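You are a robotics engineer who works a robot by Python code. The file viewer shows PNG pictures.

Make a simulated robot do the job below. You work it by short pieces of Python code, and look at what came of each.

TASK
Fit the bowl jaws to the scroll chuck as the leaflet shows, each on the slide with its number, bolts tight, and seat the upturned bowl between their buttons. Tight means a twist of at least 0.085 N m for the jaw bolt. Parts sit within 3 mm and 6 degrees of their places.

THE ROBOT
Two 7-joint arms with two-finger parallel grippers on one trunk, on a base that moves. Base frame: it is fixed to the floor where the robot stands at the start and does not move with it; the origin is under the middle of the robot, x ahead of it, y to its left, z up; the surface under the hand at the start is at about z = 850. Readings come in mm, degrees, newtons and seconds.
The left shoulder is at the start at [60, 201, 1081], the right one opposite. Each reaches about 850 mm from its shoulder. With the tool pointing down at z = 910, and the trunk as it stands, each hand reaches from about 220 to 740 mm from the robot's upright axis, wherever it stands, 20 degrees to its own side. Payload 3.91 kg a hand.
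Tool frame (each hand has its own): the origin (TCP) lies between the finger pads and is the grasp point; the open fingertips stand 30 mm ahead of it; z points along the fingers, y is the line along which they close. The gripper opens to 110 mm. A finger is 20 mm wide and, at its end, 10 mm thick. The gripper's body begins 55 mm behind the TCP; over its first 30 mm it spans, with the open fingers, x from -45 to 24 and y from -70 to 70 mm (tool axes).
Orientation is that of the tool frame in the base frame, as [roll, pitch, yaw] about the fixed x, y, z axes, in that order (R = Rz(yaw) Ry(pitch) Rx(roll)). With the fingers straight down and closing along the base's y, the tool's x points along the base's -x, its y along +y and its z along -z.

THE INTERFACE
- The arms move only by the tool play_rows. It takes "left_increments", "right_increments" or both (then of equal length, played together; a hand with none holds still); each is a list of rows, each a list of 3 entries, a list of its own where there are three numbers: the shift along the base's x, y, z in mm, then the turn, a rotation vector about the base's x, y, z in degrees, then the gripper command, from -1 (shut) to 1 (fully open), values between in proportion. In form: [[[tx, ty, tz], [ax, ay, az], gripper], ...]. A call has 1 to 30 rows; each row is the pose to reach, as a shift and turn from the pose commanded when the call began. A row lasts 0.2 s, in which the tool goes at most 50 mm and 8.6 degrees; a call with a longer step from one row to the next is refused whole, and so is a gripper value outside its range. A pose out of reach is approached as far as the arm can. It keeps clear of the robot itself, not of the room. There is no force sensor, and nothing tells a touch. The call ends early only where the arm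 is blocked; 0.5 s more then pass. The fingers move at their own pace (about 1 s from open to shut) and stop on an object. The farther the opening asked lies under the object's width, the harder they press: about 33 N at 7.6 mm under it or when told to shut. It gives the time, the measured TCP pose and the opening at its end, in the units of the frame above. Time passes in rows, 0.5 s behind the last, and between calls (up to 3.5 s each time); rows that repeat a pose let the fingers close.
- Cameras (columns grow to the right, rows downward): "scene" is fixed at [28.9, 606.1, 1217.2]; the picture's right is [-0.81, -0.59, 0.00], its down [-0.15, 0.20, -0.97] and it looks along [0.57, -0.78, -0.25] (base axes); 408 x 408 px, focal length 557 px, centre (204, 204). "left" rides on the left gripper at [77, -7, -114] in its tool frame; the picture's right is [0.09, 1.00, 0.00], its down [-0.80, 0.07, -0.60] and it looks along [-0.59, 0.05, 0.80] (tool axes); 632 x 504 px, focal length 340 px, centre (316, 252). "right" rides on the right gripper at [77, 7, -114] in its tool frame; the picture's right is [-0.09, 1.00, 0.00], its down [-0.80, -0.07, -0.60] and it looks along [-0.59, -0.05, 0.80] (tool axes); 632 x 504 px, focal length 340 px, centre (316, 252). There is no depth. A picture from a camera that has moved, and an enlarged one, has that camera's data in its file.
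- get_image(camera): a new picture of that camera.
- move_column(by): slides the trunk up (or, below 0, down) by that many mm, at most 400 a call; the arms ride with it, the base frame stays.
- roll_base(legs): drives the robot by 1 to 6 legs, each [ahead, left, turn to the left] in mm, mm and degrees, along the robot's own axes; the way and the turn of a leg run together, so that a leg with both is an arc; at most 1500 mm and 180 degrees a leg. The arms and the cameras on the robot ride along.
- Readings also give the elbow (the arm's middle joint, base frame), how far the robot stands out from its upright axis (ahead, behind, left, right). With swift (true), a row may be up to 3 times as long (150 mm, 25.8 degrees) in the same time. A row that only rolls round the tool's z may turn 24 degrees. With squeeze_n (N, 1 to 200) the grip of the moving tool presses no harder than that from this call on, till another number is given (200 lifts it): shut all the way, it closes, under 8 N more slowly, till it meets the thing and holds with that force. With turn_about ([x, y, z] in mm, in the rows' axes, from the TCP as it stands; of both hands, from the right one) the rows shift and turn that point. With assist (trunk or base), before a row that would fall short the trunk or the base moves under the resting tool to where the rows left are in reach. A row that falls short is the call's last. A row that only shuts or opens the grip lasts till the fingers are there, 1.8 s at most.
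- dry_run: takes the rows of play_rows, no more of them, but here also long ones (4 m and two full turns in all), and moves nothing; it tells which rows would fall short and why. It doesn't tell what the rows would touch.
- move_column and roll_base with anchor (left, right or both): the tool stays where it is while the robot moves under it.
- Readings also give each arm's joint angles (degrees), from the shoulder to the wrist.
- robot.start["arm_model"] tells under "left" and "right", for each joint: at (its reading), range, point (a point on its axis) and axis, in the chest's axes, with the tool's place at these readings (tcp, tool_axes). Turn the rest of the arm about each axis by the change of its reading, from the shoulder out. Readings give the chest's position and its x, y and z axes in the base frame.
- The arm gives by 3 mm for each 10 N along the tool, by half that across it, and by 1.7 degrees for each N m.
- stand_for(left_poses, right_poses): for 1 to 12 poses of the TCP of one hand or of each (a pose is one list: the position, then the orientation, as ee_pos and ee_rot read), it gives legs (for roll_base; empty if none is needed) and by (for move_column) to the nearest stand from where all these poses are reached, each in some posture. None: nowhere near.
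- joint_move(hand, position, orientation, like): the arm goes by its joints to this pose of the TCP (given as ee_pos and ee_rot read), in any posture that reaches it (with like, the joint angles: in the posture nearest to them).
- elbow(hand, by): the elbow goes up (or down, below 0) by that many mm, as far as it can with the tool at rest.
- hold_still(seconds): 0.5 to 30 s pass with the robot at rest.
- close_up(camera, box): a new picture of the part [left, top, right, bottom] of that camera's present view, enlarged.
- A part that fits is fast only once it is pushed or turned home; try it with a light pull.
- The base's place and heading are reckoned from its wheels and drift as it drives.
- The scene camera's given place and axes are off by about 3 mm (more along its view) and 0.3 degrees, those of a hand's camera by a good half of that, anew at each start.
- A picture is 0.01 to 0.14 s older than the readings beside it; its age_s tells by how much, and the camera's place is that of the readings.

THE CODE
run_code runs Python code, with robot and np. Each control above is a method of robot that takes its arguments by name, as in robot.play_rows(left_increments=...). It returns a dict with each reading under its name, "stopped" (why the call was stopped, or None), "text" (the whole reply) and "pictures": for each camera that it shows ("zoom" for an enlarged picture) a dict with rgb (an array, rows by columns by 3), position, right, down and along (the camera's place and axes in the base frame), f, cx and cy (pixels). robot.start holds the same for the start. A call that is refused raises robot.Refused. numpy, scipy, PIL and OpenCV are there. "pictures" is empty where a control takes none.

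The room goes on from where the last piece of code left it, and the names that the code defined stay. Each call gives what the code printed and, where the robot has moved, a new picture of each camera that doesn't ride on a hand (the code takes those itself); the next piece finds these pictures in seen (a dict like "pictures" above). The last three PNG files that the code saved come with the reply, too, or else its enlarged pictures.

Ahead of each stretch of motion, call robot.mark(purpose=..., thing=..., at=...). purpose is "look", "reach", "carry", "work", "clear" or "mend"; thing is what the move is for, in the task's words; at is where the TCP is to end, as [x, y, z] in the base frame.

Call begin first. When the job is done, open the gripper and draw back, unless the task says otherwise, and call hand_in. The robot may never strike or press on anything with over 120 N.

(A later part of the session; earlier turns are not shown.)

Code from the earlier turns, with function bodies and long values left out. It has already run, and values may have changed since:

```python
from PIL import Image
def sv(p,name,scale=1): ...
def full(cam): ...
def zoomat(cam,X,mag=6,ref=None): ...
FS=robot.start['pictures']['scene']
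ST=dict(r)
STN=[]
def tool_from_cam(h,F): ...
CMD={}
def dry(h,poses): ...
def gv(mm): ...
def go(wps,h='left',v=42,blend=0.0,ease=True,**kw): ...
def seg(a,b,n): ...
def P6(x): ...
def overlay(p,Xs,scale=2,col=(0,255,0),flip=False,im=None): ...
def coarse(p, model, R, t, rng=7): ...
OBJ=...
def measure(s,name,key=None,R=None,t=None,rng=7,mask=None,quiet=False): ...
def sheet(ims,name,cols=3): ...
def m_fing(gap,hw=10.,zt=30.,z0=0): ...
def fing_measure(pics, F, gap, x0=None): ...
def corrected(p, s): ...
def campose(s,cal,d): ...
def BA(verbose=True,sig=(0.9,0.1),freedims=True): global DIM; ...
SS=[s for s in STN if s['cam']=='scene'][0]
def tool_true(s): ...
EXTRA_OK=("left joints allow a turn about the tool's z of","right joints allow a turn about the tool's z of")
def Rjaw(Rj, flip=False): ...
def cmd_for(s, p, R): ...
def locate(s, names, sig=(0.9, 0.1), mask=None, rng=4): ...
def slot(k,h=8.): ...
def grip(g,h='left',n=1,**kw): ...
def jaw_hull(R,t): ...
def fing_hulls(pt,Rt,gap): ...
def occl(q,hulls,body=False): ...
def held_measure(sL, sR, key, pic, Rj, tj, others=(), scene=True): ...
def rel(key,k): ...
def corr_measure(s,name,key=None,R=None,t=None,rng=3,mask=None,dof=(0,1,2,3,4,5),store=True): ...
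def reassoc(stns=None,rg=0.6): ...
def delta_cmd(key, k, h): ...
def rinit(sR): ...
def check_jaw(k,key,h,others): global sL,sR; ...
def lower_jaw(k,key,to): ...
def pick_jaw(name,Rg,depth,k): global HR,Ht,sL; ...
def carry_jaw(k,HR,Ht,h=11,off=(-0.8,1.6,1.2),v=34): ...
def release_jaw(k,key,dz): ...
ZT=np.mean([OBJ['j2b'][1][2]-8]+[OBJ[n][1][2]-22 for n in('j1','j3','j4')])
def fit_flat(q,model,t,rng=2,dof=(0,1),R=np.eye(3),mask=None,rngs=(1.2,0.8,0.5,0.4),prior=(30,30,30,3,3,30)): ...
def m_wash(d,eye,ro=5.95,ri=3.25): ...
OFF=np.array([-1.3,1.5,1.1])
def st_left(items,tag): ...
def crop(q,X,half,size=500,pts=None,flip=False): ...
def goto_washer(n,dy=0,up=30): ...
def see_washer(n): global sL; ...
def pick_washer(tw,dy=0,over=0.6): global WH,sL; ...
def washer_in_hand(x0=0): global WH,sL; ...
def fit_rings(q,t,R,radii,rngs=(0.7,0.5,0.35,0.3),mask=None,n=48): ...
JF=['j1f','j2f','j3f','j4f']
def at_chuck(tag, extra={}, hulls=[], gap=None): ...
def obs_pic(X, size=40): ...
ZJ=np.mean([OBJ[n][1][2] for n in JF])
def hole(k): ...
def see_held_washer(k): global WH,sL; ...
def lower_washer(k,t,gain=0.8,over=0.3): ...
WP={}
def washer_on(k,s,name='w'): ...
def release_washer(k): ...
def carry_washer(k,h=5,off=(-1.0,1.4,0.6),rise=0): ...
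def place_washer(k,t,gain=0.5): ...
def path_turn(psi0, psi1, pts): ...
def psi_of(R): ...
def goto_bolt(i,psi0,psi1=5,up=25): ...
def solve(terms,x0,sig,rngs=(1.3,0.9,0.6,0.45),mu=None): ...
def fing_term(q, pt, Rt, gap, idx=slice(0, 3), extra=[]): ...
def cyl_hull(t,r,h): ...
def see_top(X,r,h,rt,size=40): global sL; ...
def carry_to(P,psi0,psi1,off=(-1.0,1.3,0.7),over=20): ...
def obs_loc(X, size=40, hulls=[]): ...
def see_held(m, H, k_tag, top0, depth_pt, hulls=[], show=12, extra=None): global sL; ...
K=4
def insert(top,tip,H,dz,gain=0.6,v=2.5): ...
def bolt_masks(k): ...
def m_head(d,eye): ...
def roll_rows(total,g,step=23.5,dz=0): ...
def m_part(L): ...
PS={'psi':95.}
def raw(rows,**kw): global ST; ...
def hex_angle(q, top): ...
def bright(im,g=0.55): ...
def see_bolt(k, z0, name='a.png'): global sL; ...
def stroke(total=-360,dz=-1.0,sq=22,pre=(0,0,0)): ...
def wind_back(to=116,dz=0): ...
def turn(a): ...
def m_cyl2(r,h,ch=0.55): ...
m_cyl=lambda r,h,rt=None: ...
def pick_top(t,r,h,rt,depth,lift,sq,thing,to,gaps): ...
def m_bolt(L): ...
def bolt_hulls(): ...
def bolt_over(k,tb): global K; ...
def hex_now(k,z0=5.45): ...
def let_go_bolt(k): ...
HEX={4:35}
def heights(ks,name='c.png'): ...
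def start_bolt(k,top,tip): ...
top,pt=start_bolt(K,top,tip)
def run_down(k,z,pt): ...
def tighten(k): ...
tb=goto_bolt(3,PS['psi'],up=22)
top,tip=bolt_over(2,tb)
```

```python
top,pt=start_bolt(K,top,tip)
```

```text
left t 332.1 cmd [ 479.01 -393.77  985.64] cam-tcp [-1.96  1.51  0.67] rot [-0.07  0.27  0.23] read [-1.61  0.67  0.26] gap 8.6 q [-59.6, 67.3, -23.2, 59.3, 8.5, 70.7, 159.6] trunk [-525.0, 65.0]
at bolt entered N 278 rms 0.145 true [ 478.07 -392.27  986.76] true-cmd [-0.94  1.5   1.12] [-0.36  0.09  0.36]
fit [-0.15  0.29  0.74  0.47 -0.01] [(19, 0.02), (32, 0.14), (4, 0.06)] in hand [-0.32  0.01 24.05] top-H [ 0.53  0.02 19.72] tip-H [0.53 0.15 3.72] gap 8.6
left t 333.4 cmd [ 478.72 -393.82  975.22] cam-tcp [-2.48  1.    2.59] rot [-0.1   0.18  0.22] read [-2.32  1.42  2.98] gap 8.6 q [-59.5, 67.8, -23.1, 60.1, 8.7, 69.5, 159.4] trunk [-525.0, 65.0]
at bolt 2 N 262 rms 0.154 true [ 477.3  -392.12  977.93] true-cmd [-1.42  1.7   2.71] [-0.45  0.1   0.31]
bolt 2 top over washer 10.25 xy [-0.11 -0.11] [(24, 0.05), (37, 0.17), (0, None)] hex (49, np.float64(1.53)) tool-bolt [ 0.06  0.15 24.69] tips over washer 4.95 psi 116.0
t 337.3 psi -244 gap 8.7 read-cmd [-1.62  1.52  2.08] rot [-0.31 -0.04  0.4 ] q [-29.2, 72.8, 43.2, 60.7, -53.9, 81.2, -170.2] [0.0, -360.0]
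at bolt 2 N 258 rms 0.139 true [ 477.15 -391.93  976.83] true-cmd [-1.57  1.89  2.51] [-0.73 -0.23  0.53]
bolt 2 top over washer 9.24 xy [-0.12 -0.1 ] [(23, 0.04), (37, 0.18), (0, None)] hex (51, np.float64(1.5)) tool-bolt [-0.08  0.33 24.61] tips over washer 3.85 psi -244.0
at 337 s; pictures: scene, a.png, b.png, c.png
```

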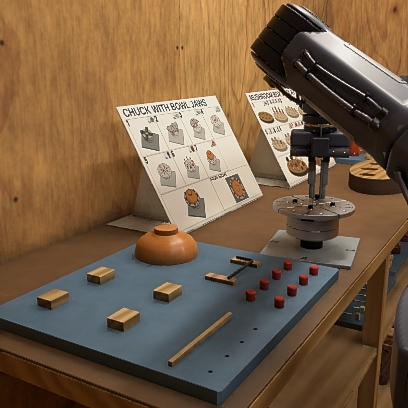

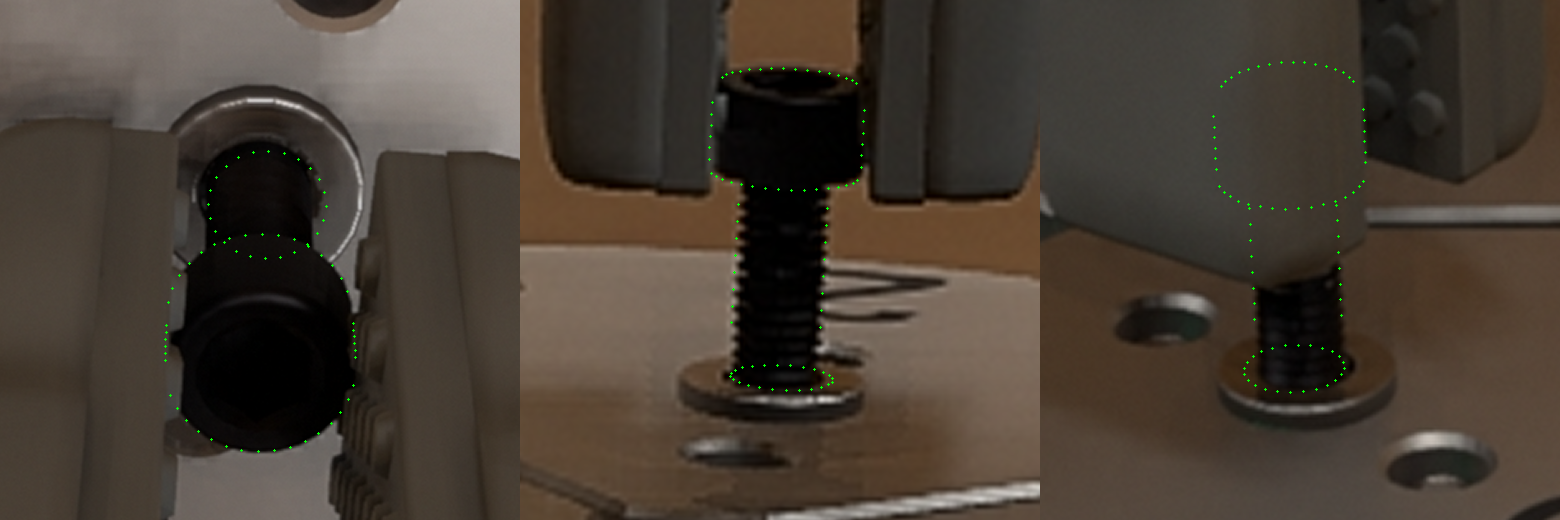

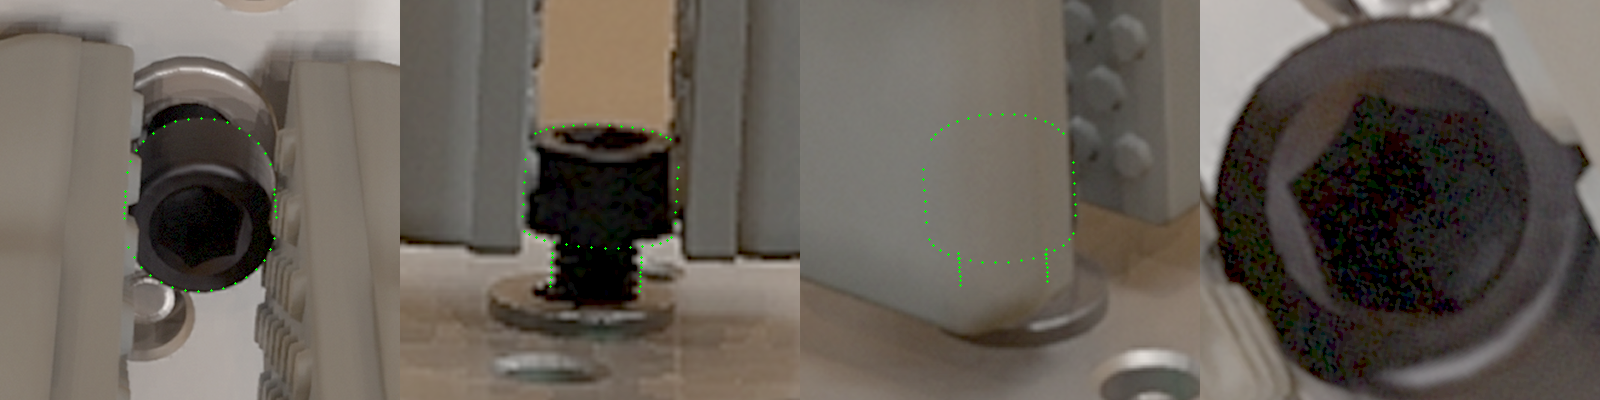

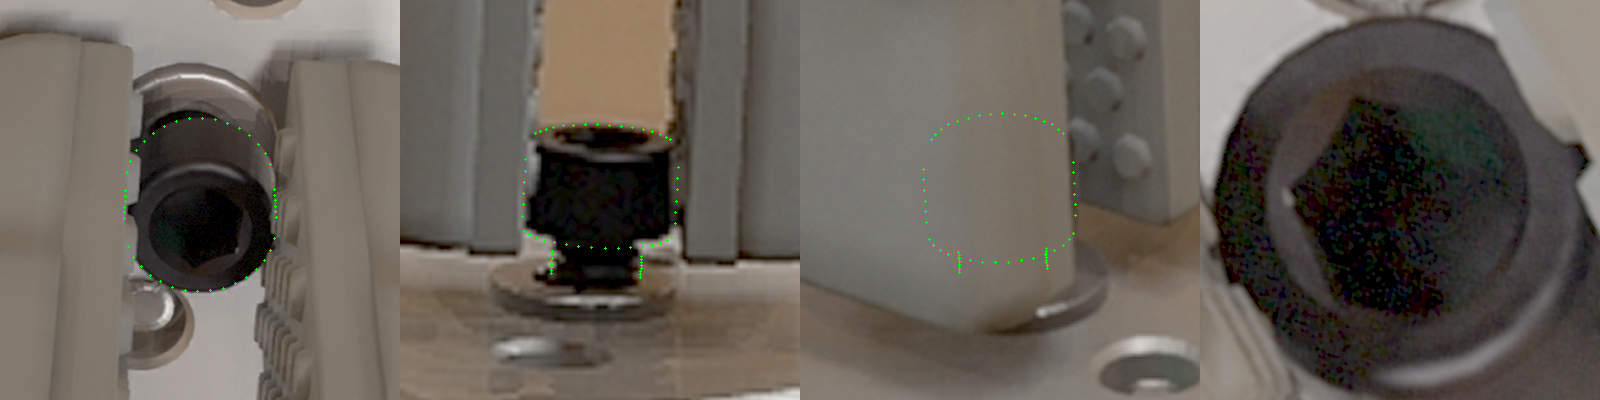

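```python
def run_down(k,z,pt,to=142):
    H=hole(k)+[0,0,1.6];full_=to+244
    while True:
        need=(z-5.28)*360;last=need<=300;a=min(full_,need)
        tips=CMD['left'][0][2]+0.7-30-H[2];want=z-4.8
        wind_back(to=to,dz=float(np.clip(want-tips,-1,2.5)))
        s=at_chuck('regrip',{},hulls=bolt_hulls()+[cyl_hull(H+[0,0,z],7,z)]);pt,Rt=tool_true(s);e=pt-H-[0,0,30+want]
        pre=-0.55*np.r_[e[:2]*(np.hypot(*e[:2])>0.8),e[2]*(abs(e[2])>0.7)]
        stroke(total=-a,dz=-a/360,sq=200,pre=pre);z-=a/360
        if last: return
        top,pt=see_bolt(k,z,'a.png');zm=top[2]-H[2];print('counted',round(z,2),'measured',round(zm,2));assert abs(zm-z)<0.5
def tighten(k):
    h,im=hex_now(k);ims=[im];slip=0
    for i in range(6):
        if PS['psi']-40<-245:
            wind_back(to=PS['psi']+120);grip(-1,squeeze_n=200)
        turn(-40);h2,im=hex_now(k);ims.append(im);adv=(h-h2+10)%60-10;h=h2;slip+=40-adv;print('bolt went on by',adv)
        if adv<12 and slip>50: break
    sheet(ims,'b.png',len(ims))
run_down(K,9.25,pt);tighten(K)
```

```text
t 342.0 psi 142 gap 15.5 read-cmd [-1.62  0.32  1.77] rot [ 0.02 -0.14  0.2 ] q [-70.1, 74.7, -48.8, 60.5, 34.3, 73.9, 172.7] [360.0, 0.0]
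at regrip N 331 rms 0.16 true [ 476.98 -392.54  977.93] true-cmd [-1.74  1.28  1.2 ] [-0.03 -0.09  0.34]
t 346.8 psi -244 gap 8.6 read-cmd [-2.12  1.22  1.44] rot [-0.14 -0.18  0.  ] q [-31.5, 71.0, 37.7, 60.6, -48.9, 79.1, -172.4] [0.0, -360.0]
at bolt 2 N 262 rms 0.147 true [ 477.43 -392.48  976.51] true-cmd [-1.29  1.34  0.85] [-0.65 -0.29  0.1 ]
bolt 2 top over washer 8.19 xy [-0.06 -0.13] [(22, 0.03), (19, 0.15), (0, None)] hex (29, np.float64(1.45)) tool-bolt [ 0.14 -0.19 25.34] tips over washer 3.53 psi -244.0
counted 8.18 measured 8.19
t 351.5 psi 142 gap 16.0 read-cmd [-1.72  1.62  1.84] rot [-0.02  0.14  0.2 ] q [-69.7, 74.6, -48.0, 60.4, 33.8, 73.7, 172.8] [360.0, 0.0]
at regrip N 332 rms 0.158 true [ 477.58 -392.58  976.58] true-cmd [-1.14  1.24  0.92] [-0.2   0.12  0.28]
t 356.2 psi -244 gap 8.7 read-cmd [-1.02  1.12 -0.39] rot [-0.05 -0.13 -0.1 ] q [-31.7, 71.1, 37.1, 60.7, -48.6, 78.7, -172.4] [0.0, -360.0]
at bolt 2 N 255 rms 0.148 true [ 477.41 -392.4   975.14] true-cmd [-1.31  1.42  0.55] [-0.49 -0.32  0.34]
bolt 2 top over washer 7.1 xy [-0.05 -0.1 ] [(22, 0.03), (15, 0.09), (0, None)] hex (59, np.float64(1.42)) tool-bolt [ 0.1  -0.14 25.06] tips over washer 2.16 psi -244.0
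counted 7.11 measured 7.1
t 360.8 psi 142 gap 16.4 read-cmd [-2.32  1.22  1.51] rot [-0.06 -0.08 -0.  ] q [-70.1, 75.0, -48.8, 60.2, 34.4, 74.0, 172.5] [360.0, 0.0]
at regrip N 334 rms 0.164 true [ 477.25 -393.01  975.69] true-cmd [-1.47  0.81  1.1 ] [ 0.08 -0.04  0.11]
t 365.8 psi -244 gap 8.8 read-cmd [-2.37  0.45  1.68] rot [-0.09  0.18 -0.1 ] q [-31.5, 71.2, 37.3, 60.6, -48.4, 78.8, -172.7] [0.0, -360.0]
at bolt 2 N 253 rms 0.144 true [ 477.31 -391.91  974.51] true-cmd [-1.47  1.44  1.  ] [-0.63  0.03  0.08]
bolt 2 top over washer 5.96 xy [-0.03 -0.06] [(24, 0.07), (22, 0.09), (0, None)] hex (43, np.float64(1.36)) tool-bolt [-0.01  0.31 25.57] tips over washer 1.53 psi -244.0
counted 6.03 measured 5.96
t 370.6 psi 142 gap 15.5 read-cmd [-2.27  0.75  1.58] rot [-0.06 -0.08  0.1 ] q [-70.0, 75.2, -48.7, 60.8, 34.5, 73.2, 172.4] [360.0, 0.0]
at regrip N 334 rms 0.156 true [ 477.37 -391.95  974.02] true-cmd [-1.41  1.4   0.51] [-0.09 -0.07  0.15]
t 374.1 psi -129 gap 8.8 read-cmd [-2.47  0.25  0.54] rot [-0.06 -0.08  0.1 ] q [-45.1, 66.1, 7.3, 60.7, -21.0, 70.1, -70.1] [110.0, -280.0]
at hex N 425 rms 0.146 true [ 476.78 -393.16  973.3 ] true-cmd [-1.99  0.19  0.53] [ 0.   -0.15  0.21]
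hex (13, np.float64(1.47)) xy [-0.03 -0.37] tips over washer 0.31
t 375.2 psi -169 gap 8.2 read-cmd [-0.87  1.05  1.84] rot [-0.08 -0.12  0.1 ] q [-41.2, 66.9, 15.4, 60.4, -28.6, 72.0, -106.7] [70.0, -320.0]
at hex N 457 rms 0.143 true [ 478.5  -392.29  973.42] true-cmd [-0.27  1.06  0.66] [ 0.   -0.03  0.03]
hex (1, np.float64(1.5)) xy [-0.13 -0.33] tips over washer 0.44
bolt went on by 12
t 376.1 psi -209 gap 8.6 read-cmd [-2.57  1.35  2.04] rot [-0.46 -0.2   0.2 ] q [-37.5, 67.7, 22.9, 61.1, -35.5, 73.3, -143.0] [30.0, -360.0]
at hex N 352 rms 0.149 true [ 477.43 -392.4   973.44] true-cmd [-1.35  0.95  0.67] [-0.39  0.17  0.3 ]
hex (51, np.float64(1.34)) xy [-0.12 -0.28] tips over washer 0.45
bolt went on by 10
at 376 s; pictures: scene, a.png, b.png
```

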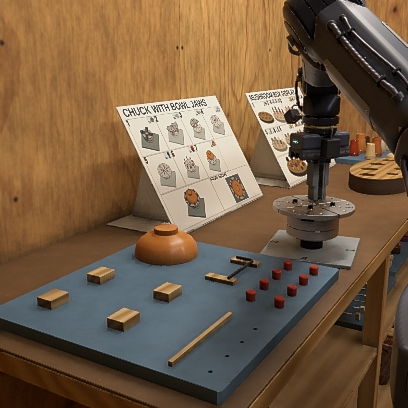

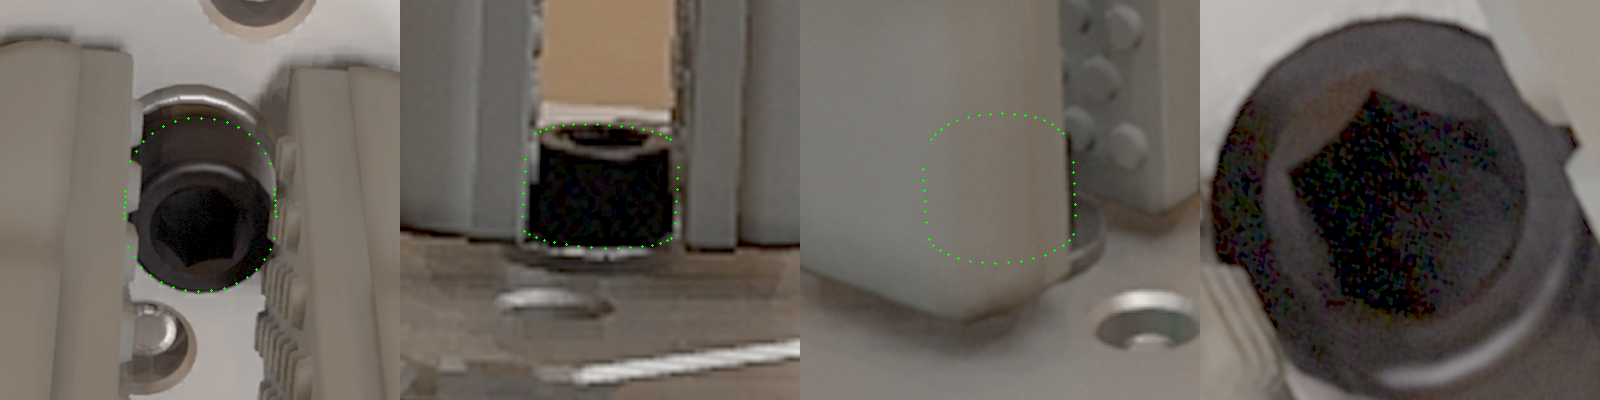

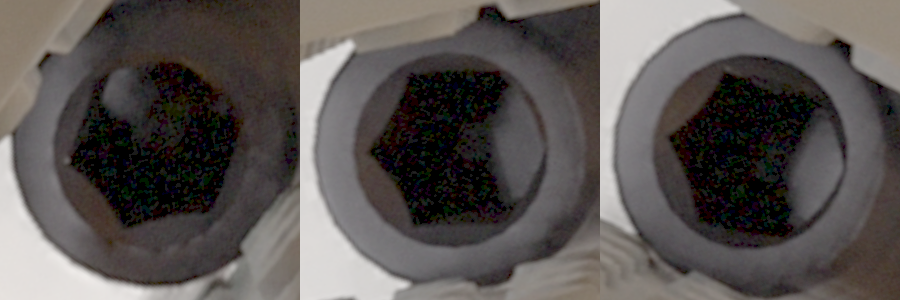

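```python
turn(-35);h,im=hex_now(2)
top,pt=see_bolt(2,5.35,'a.png')
```

```text
t 377.3 psi -244 gap 8.5 read-cmd [-1.57  2.25  0.94] rot [-0.04  0.09 -0.1 ] q [-31.3, 71.4, 37.7, 60.6, -49.0, 79.0, -172.7] [0.0, -360.0]
at hex N 260 rms 0.148 true [ 476.94 -391.34  973.89] true-cmd [-1.83  2.01  1.13] [-0.48  0.01  0.04]
hex (49, np.float64(1.51)) xy [-0.06 -0.16] tips over washer 0.91
at bolt 2 N 257 rms 0.146 true [ 476.96 -391.34  973.89] true-cmd [-1.81  2.01  1.13] [-0.49  0.03  0.04]
bolt 2 top over washer 5.45 xy [-0.03 -0.15] [(22, 0.03), (21, 0.17), (0, None)] hex (46, np.float64(1.47)) tool-bolt [-0.36  0.97 25.46] tips over washer 0.91 psi -244.19999999999987
at 377 s; pictures: scene, a.png
```

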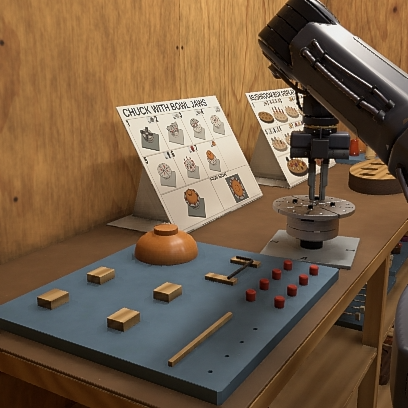

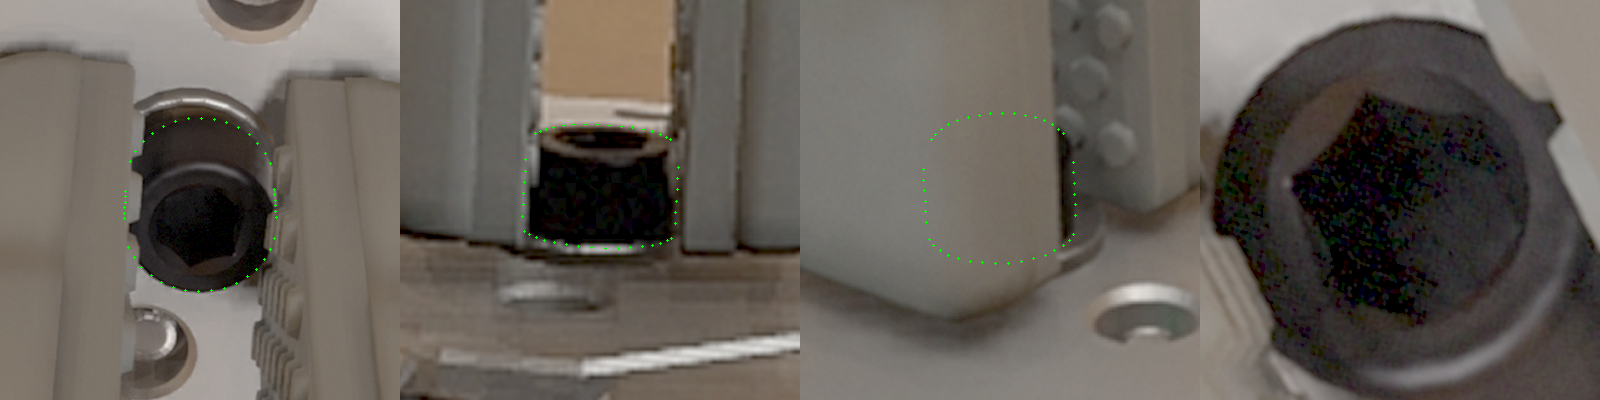

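```python
import inspect
s0=STN[0]
ims=[Image.fromarray(np.asarray(s0['pics'][n]['rgb']).astype('uint8')).resize((700,700),Image.LANCZOS) for n in('butA','butB')]
sheet(ims,'a.png',2)
F=full('scene');sv(F,'b.png',2.5)
sv(full('left'),'c.png',1.5)
print(s0.keys(), s0['pics']['butA']['position'], s0['pics']['butA']['f'])
```

```text
dict_keys(['cam', 'full', 'pics', 'tag', 'pre', 'obs', 'cmd', 'T', 'd']) [ 342.7 -140.1 1286. ] 1627.1
at 377 s; pictures: a.png, b.png, c.png
```

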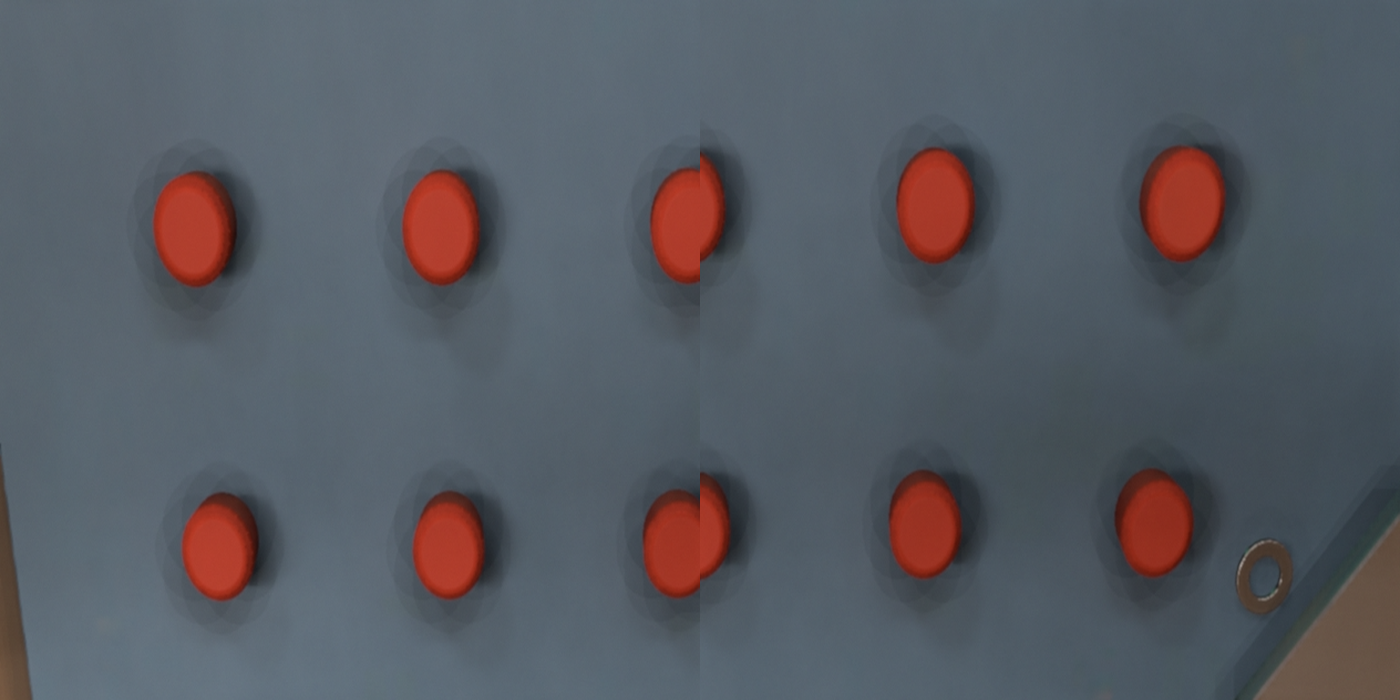

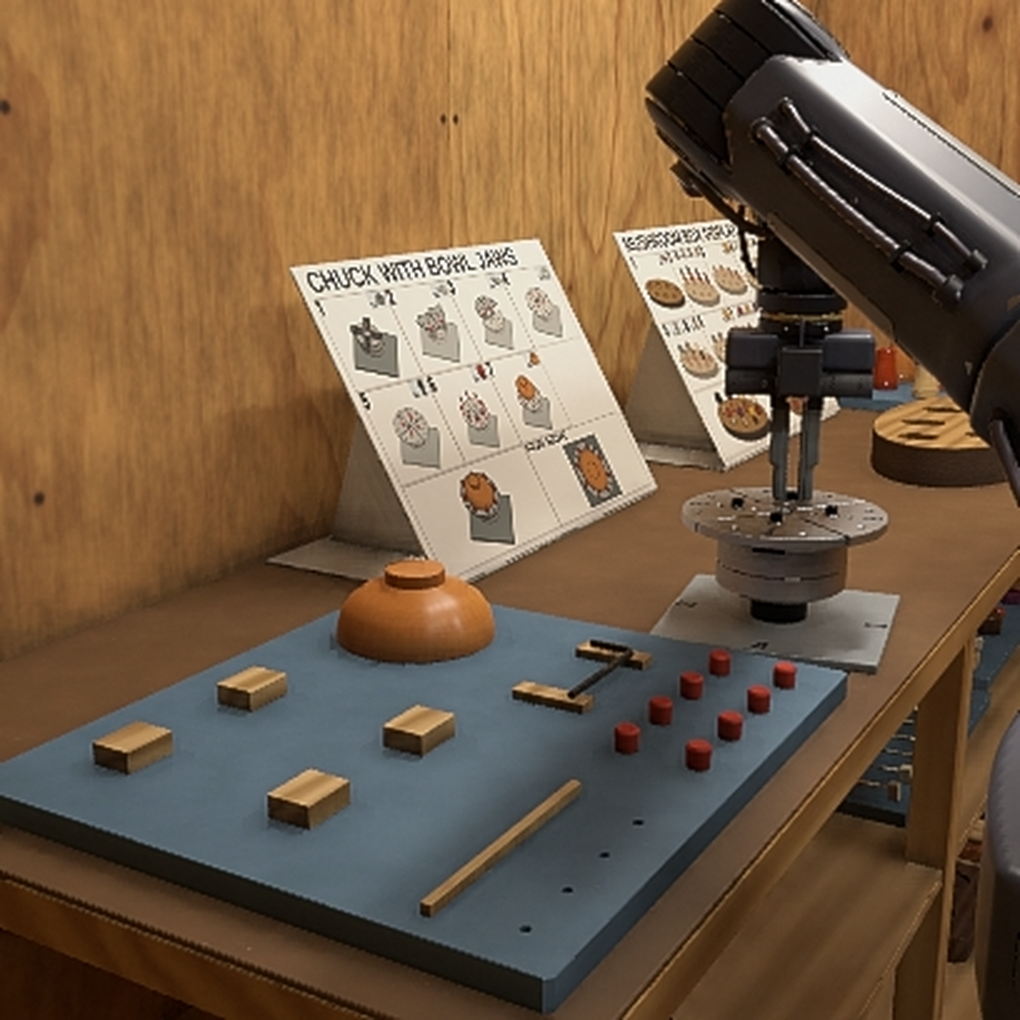

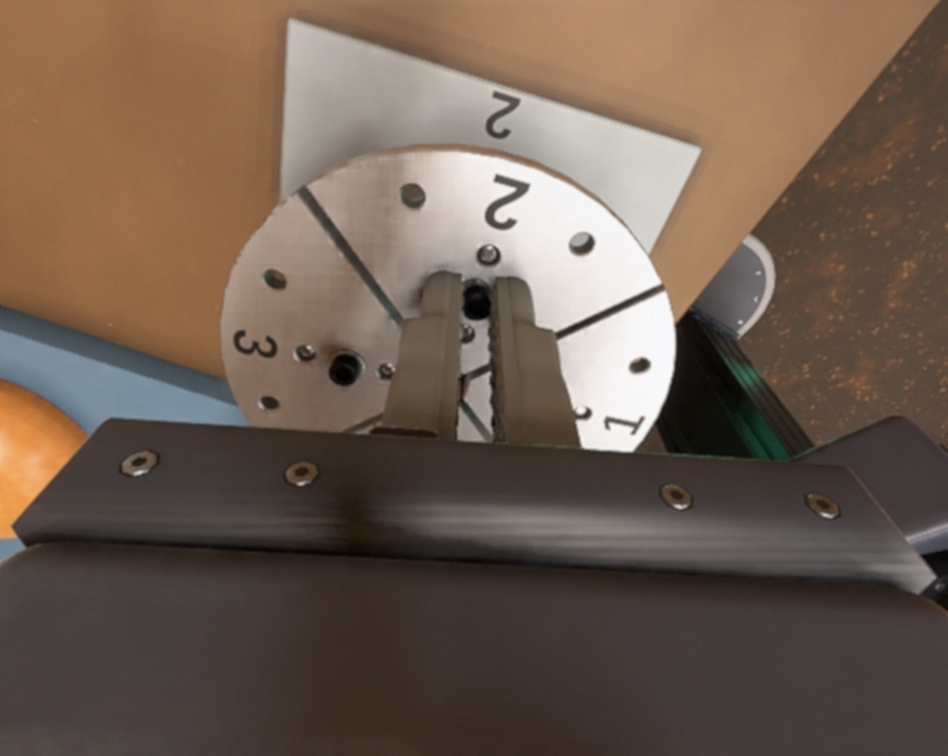

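```python
B0=[np.array([x,y,882.]) for x,y in[(376,-59),(380,-106),(385,-153),(389,-200),(421,-55),(425,-102),(430,-149),(434,-196)]]
QS=[corrected(zoomat('scene',b-[0,0,7],6,FS),SS) for b in B0]
QL=[corrected(s0['pics']['butA' if b[1]>-130 else 'butB'],s0) for b in B0]
m=m_cyl2(7.5,14.25,1.0)
ims=[]
for b,qs,ql in zip(B0,QS,QL):
    ims.append(crop(qs,b-[0,0,7],16,350,m(0,qs['position']-b)[0]+b))
for b,qs,ql in zip(B0,QS,QL):
    ims.append(crop(ql,b-[0,0,7],16,350,m(0,ql['position']-b)[0]+b))
sheet(ims,'a.png',4)
```

```text
at 377 s; pictures: a.png
```

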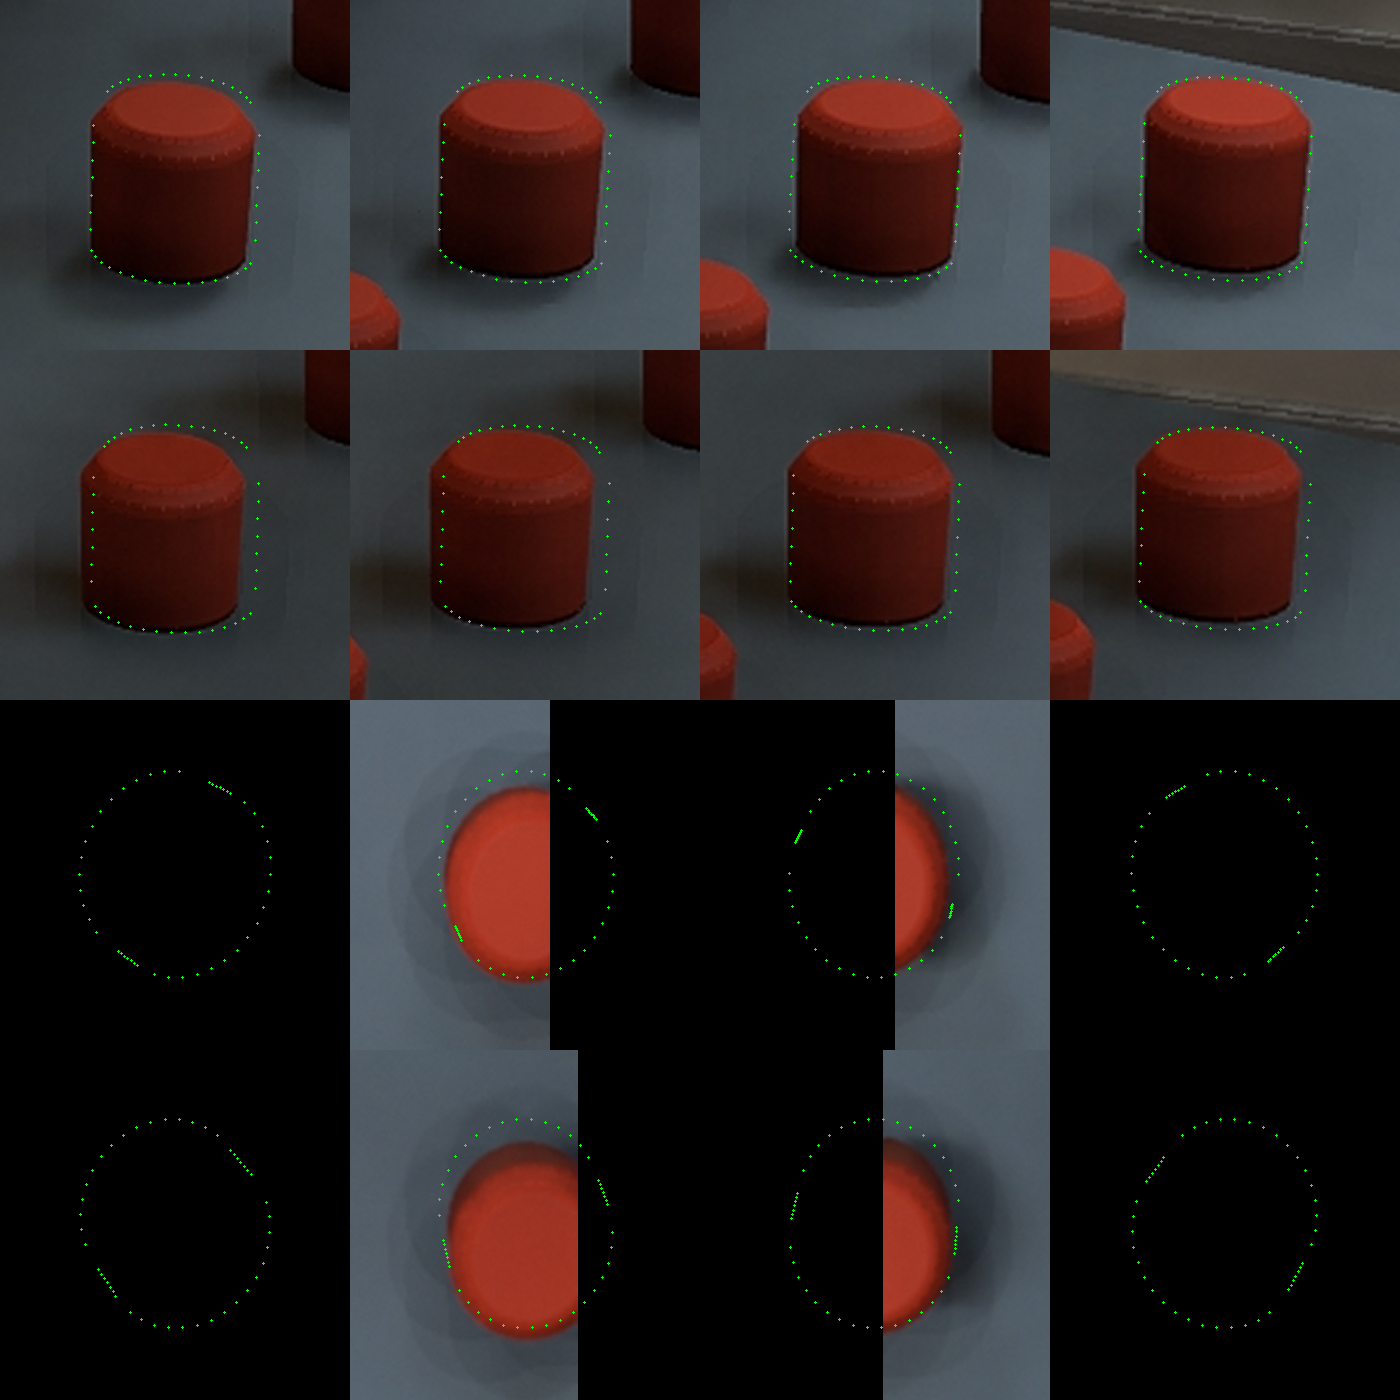

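```python
QL=[corrected(s0['pics']['butB' if b[1]>-130 else 'butA'],s0) for b in B0]
def m_but(P,eye,top_ring=True):
    # P: rt (top face), r1 (at chamfer's foot), ch, r0 (bottom), h ; origin: top centre
    rt,r1,ch,r0,h=P
    e=np.r_[eye[:2],0]/np.hypot(*eye[:2]);n=np.array([-e[1],e[0],0]);el=np.degrees(np.arctan2(eye[2],np.hypot(*eye[:2])))
    X=[];Tn=[]
    a=np.radians(np.arange(0,360,10));u=np.outer(np.cos(a),e)+np.outer(np.sin(a),n);tt=-np.outer(np.sin(a),e)+np.outer(np.cos(a),n);c=np.cos(a)
    if el<42:
        k=c<-0.45;X.append(rt*u[k]);Tn.append(tt[k])
        if top_ring: k=c>0.45;X.append(rt*u[k]);Tn.append(tt[k])
    else:
        k=c<-0.1;X.append(r1*u[k]-[0,0,ch]);Tn.append(tt[k])
    k=c>0.3;X.append(r0*u[k]-[0,0,h]);Tn.append(tt[k])
    if el<80:
      for s in(1,-1):
        c_=seg(s*r1*n+[0,0,-ch-0.5],s*r0*n+[0,0,-h+0.3],10);X.append(c_[0]);Tn.append(c_[1])
    return np.vstack(X),np.vstack(Tn)
P0=np.array([5.6,7.3,2.0,7.1,14.0])
terms=[]
for i,(b,qs,ql) in enumerate(zip(B0,QS,QL)):
    for q in(qs,ql):
        def f(x,i=i,q=q,b=b):
            P=x[:5];t=np.r_[b[:2]+x[6+2*i:8+2*i],ZT+x[5]+P[4]];X,Tn=m_but(P,q['position']-b);return X+t,Tn
        terms.append((q,f,None))
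x0=np.r_[P0,0,np.tile([0.5,0.3],8)]
x,st=solve(terms,x0,[1]*5+[1]+[2]*16,rngs=(1.6,1.2,0.9,0.6,0.45))
print(x[:6],st);BT=[np.r_[b[:2]+x[6+2*i:8+2*i],ZT+x[5]+x[4]] for i,b in enumerate(B0)];print(np.array(BT));PB=x[:5].copy()
ims=[crop(q,BT[j//2]-[0,0,7],13,350,f(x)[0]) for j,(q,f,_) in enumerate(terms)]
sheet(ims,'a.png',4)
```

```text
[ 5.88  7.48  2.41  6.94 14.07 -0.1 ] [(61, 0.04), (52, 0.07), (61, 0.05), (32, 0.06), (61, 0.05), (32, 0.06), (61, 0.04), (52, 0.09), (61, 0.06), (52, 0.05), (61, 0.05), (52, 0.07), (61, 0.06), (52, 0.06), (61, 0.05), (52, 0.08)]
[[ 376.07  -58.34  881.71]
 [ 380.59 -105.99  881.71]
 [ 385.11 -153.63  881.71]
 [ 389.62 -201.2   881.71]
 [ 421.78  -53.89  881.71]
 [ 426.29 -101.56  881.71]
 [ 430.82 -149.18  881.71]
 [ 435.36 -196.82  881.71]]
at 377 s; pictures: a.png
```

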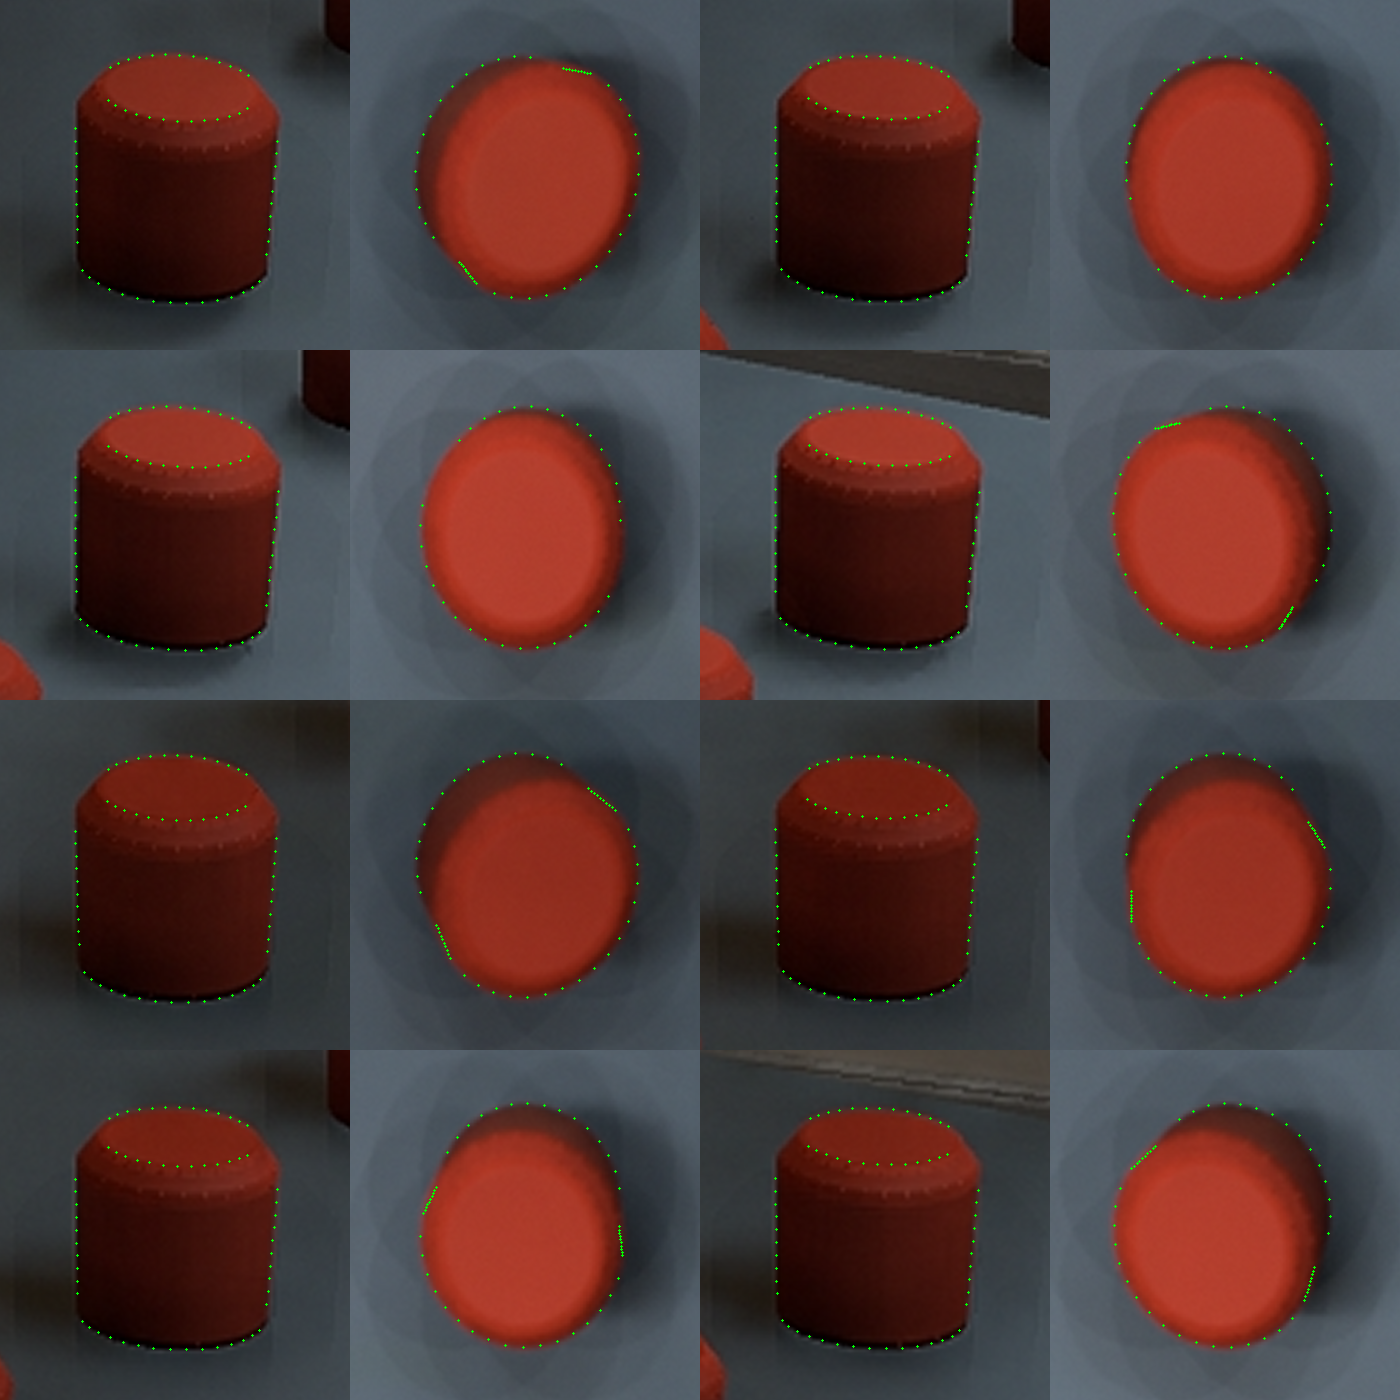

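```python
print(HEX)
let_go_bolt(2);print(HEX)
heights([2,1,3,4])
```

```text
{4: 35, 1: 11, 3: 16}
gap 18.2 t 378.0
at hex N 273 rms 0.146 true [ 477.57 -391.66  973.97] true-cmd [-1.2   1.69  1.21] [-0.36  0.07  0.06]
hex (48, np.float64(1.45)) xy [-0.05 -0.2 ] tips over washer 0.99
{4: 35, 1: 11, 3: 16, 2: 48}
bolt 2 top over washer 5.37 [-0.06  0.04] [(30, 0.09), (14, 0.07)]
bolt 1 top over washer 5.37 [0.24 0.01] [(30, 0.09), (30, 0.11)]
bolt 3 top over washer 4.95 [ 0.64 -0.97] [(30, 0.08), (19, 0.25)]
bolt 4 top over washer 5.31 [ 0.07 -0.3 ] [(30, 0.08), (30, 0.1)]
at 378 s; pictures: scene, c.png
```

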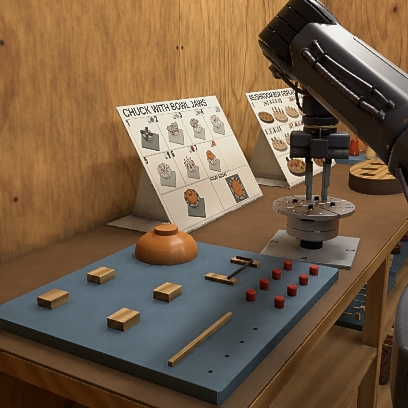

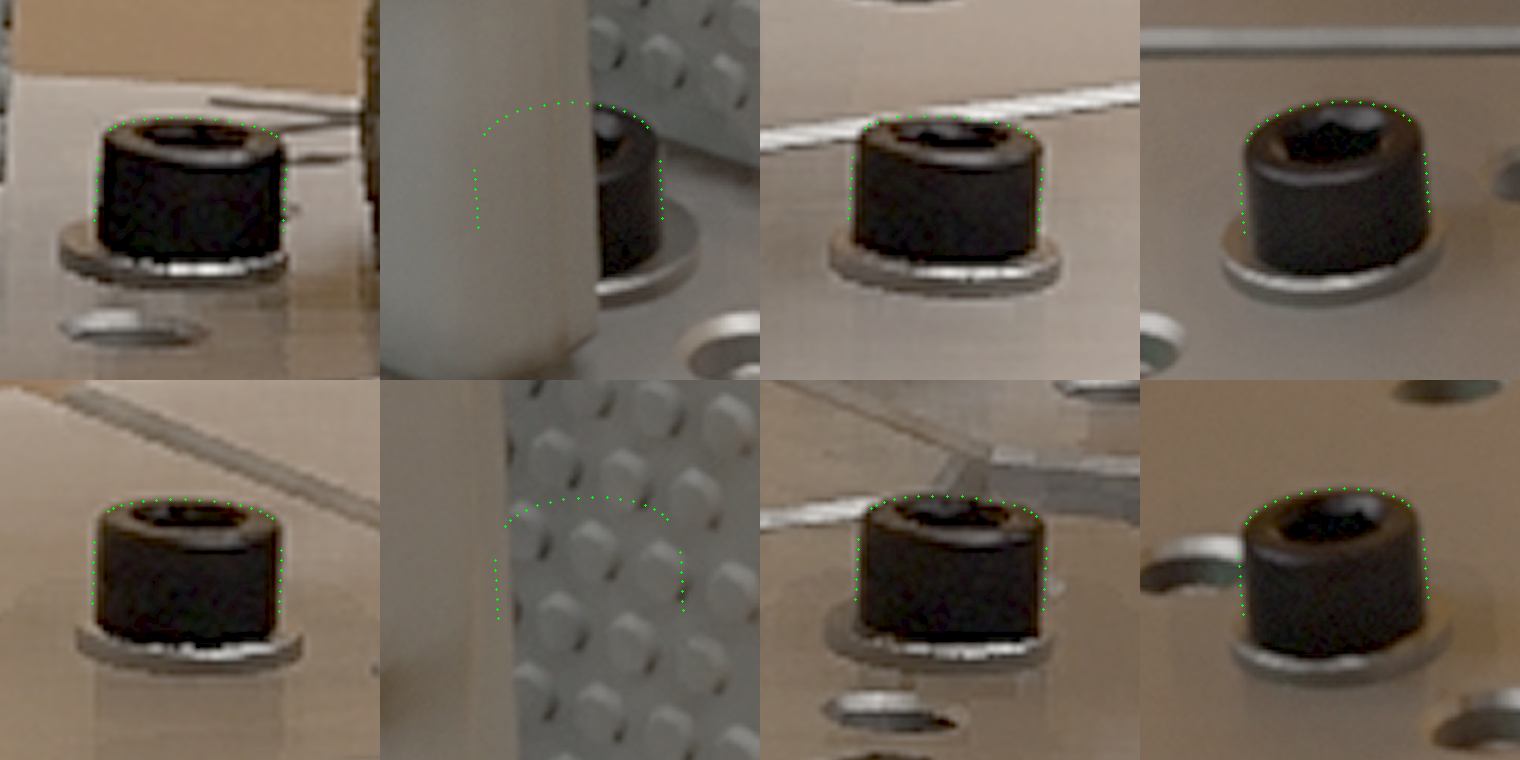

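```python
HB=[]
for n in JF:
    R,t=OBJ[n]
    for s_ in(1,-1): h=R@[24.97,s_*25.23,0]+t;HB.append((n,np.r_[h[:2],ZJ]))
vd=np.array([np.cos(np.radians(-65.5)),np.sin(np.radians(-65.5)),0])
HB.sort(key=lambda a:-a[1]@vd)
for n,h in HB: print(n,h,round(np.linalg.norm((h-OBJ['chuck'][1])[:2]),2))
m_button=lambda d,eye:m_but(PB,eye)
m_cyl=lambda r,h,rt=None:(m_button if abs(r-7.5)<0.01 else m_cyl2(r,h,0.55 if rt is None else rt))
ORDER=[7,3,6,2,5,1,4,0]
b=BT[ORDER[0]];ph=b+[0,0,30+4]-OFF;p0=CMD['left'][0]
wp=path_turn(PS['psi'],-90,[(p0+[0,0,24],0,None,14),(np.r_[0.5*(p0+ph)[:2],1010],0.5,gv(26),42),(np.r_[ph[:2],975],0.95,None,42),(ph+[0,0,10],1,None,24),(ph,1,None,8)])
print(dry('left',[(w[0],w[1]) for w in wp]))
robot.mark(purpose='reach',thing='button',at=(b+[0,0,20]).tolist())
go(wp,blend=0.8);PS['psi']=-90
t=see_top(b,7.5,14,2.4)
```

```text
j2f [ 508.28 -409.49  941.38] 65.81
j2f [ 459.6  -422.76  941.38] 65.57
j3f [ 533.1  -365.61  941.38] 65.89
j1f [ 415.37 -398.46  941.38] 66.32
j3f [ 519.45 -317.03  941.38] 65.83
j1f [ 402.13 -349.76  941.38] 66.03
j4f [ 475.71 -292.12  941.38] 66.06
j4f [ 427.11 -305.69  941.38] 65.96
every row is in reach
left t 383.5 cmd [ 436.66 -198.32  914.61] cam-tcp [-0.82  2.31  1.32] rot [0.04 0.14 0.09] read [-1.36  1.52  0.89] gap 25.2 q [-28.2, 45.9, 6.8, 105.2, -31.1, 45.2, -31.4] trunk [-525.0, 65.0]
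shift [-0.45  0.69 -0.27 -0.09  0.16] [(52, 0.09), (61, 0.05), (38, 0.07)] part [ 435.27 -196.66  881.71] tool [ 435.04 -195.89  915.46] true-cmd [-1.62  2.43  0.85]
at 384 s; pictures: scene, a.png
```

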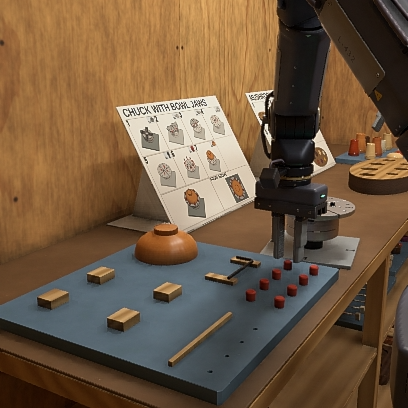

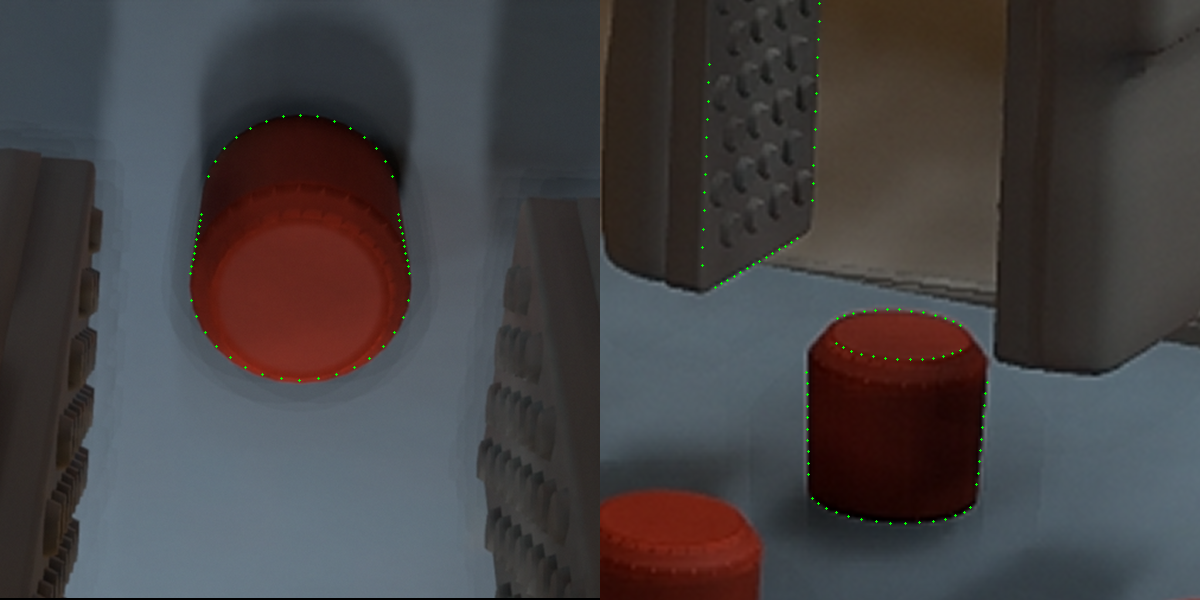

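```python
H=HB[0][1]
pick_top(t,7.5,14,2.4,11,24,30,'button',H+[0,0,33],(10,16.5))
F=full('left');pt,Rt=tool_from_cam('left',F);X=pt+Rt@[0,0,30]
qs=corrected(zoomat('scene',X,6,FS),SS);ql=zoomat('left',X,3,F)
sheet([bright(crop(qs,X,22,700),0.7),bright(crop(ql,X,22,700),0.7)],'b.png',2)
```

```text
left t 385.2 cmd [ 436.82 -198.86  899.86] cam-tcp [-2.03  2.33  1.48] rot [0.18 0.15 0.07] read [-0.22  1.16  0.44] gap 25.2 q [-28.2, 47.9, 6.0, 105.2, -32.0, 43.1, -30.8] trunk [-525.0, 65.0]
shift [0.66 0.28 0.31 0.01 0.01] [(52, 0.1), (45, 0.06), (38, 0.08)] part [ 435.28 -196.66  881.71] tool [ 436.18 -196.9   901.25] true-cmd [-0.64  1.96  1.39]
grip error [ 0.89 -0.24  0.54]
gap 13.0 t 386.6
left t 387.9 cmd [ 436.28 -198.71  923.54] cam-tcp [-1.95  1.41  0.88] rot [0.2  0.14 0.01] read [-0.28  0.91  0.36] gap 13.0 q [-28.3, 44.9, 7.3, 104.8, -30.6, 46.7, -31.8] trunk [-525.0, 65.0]
at 388 s; pictures: scene, a.png, b.png
```

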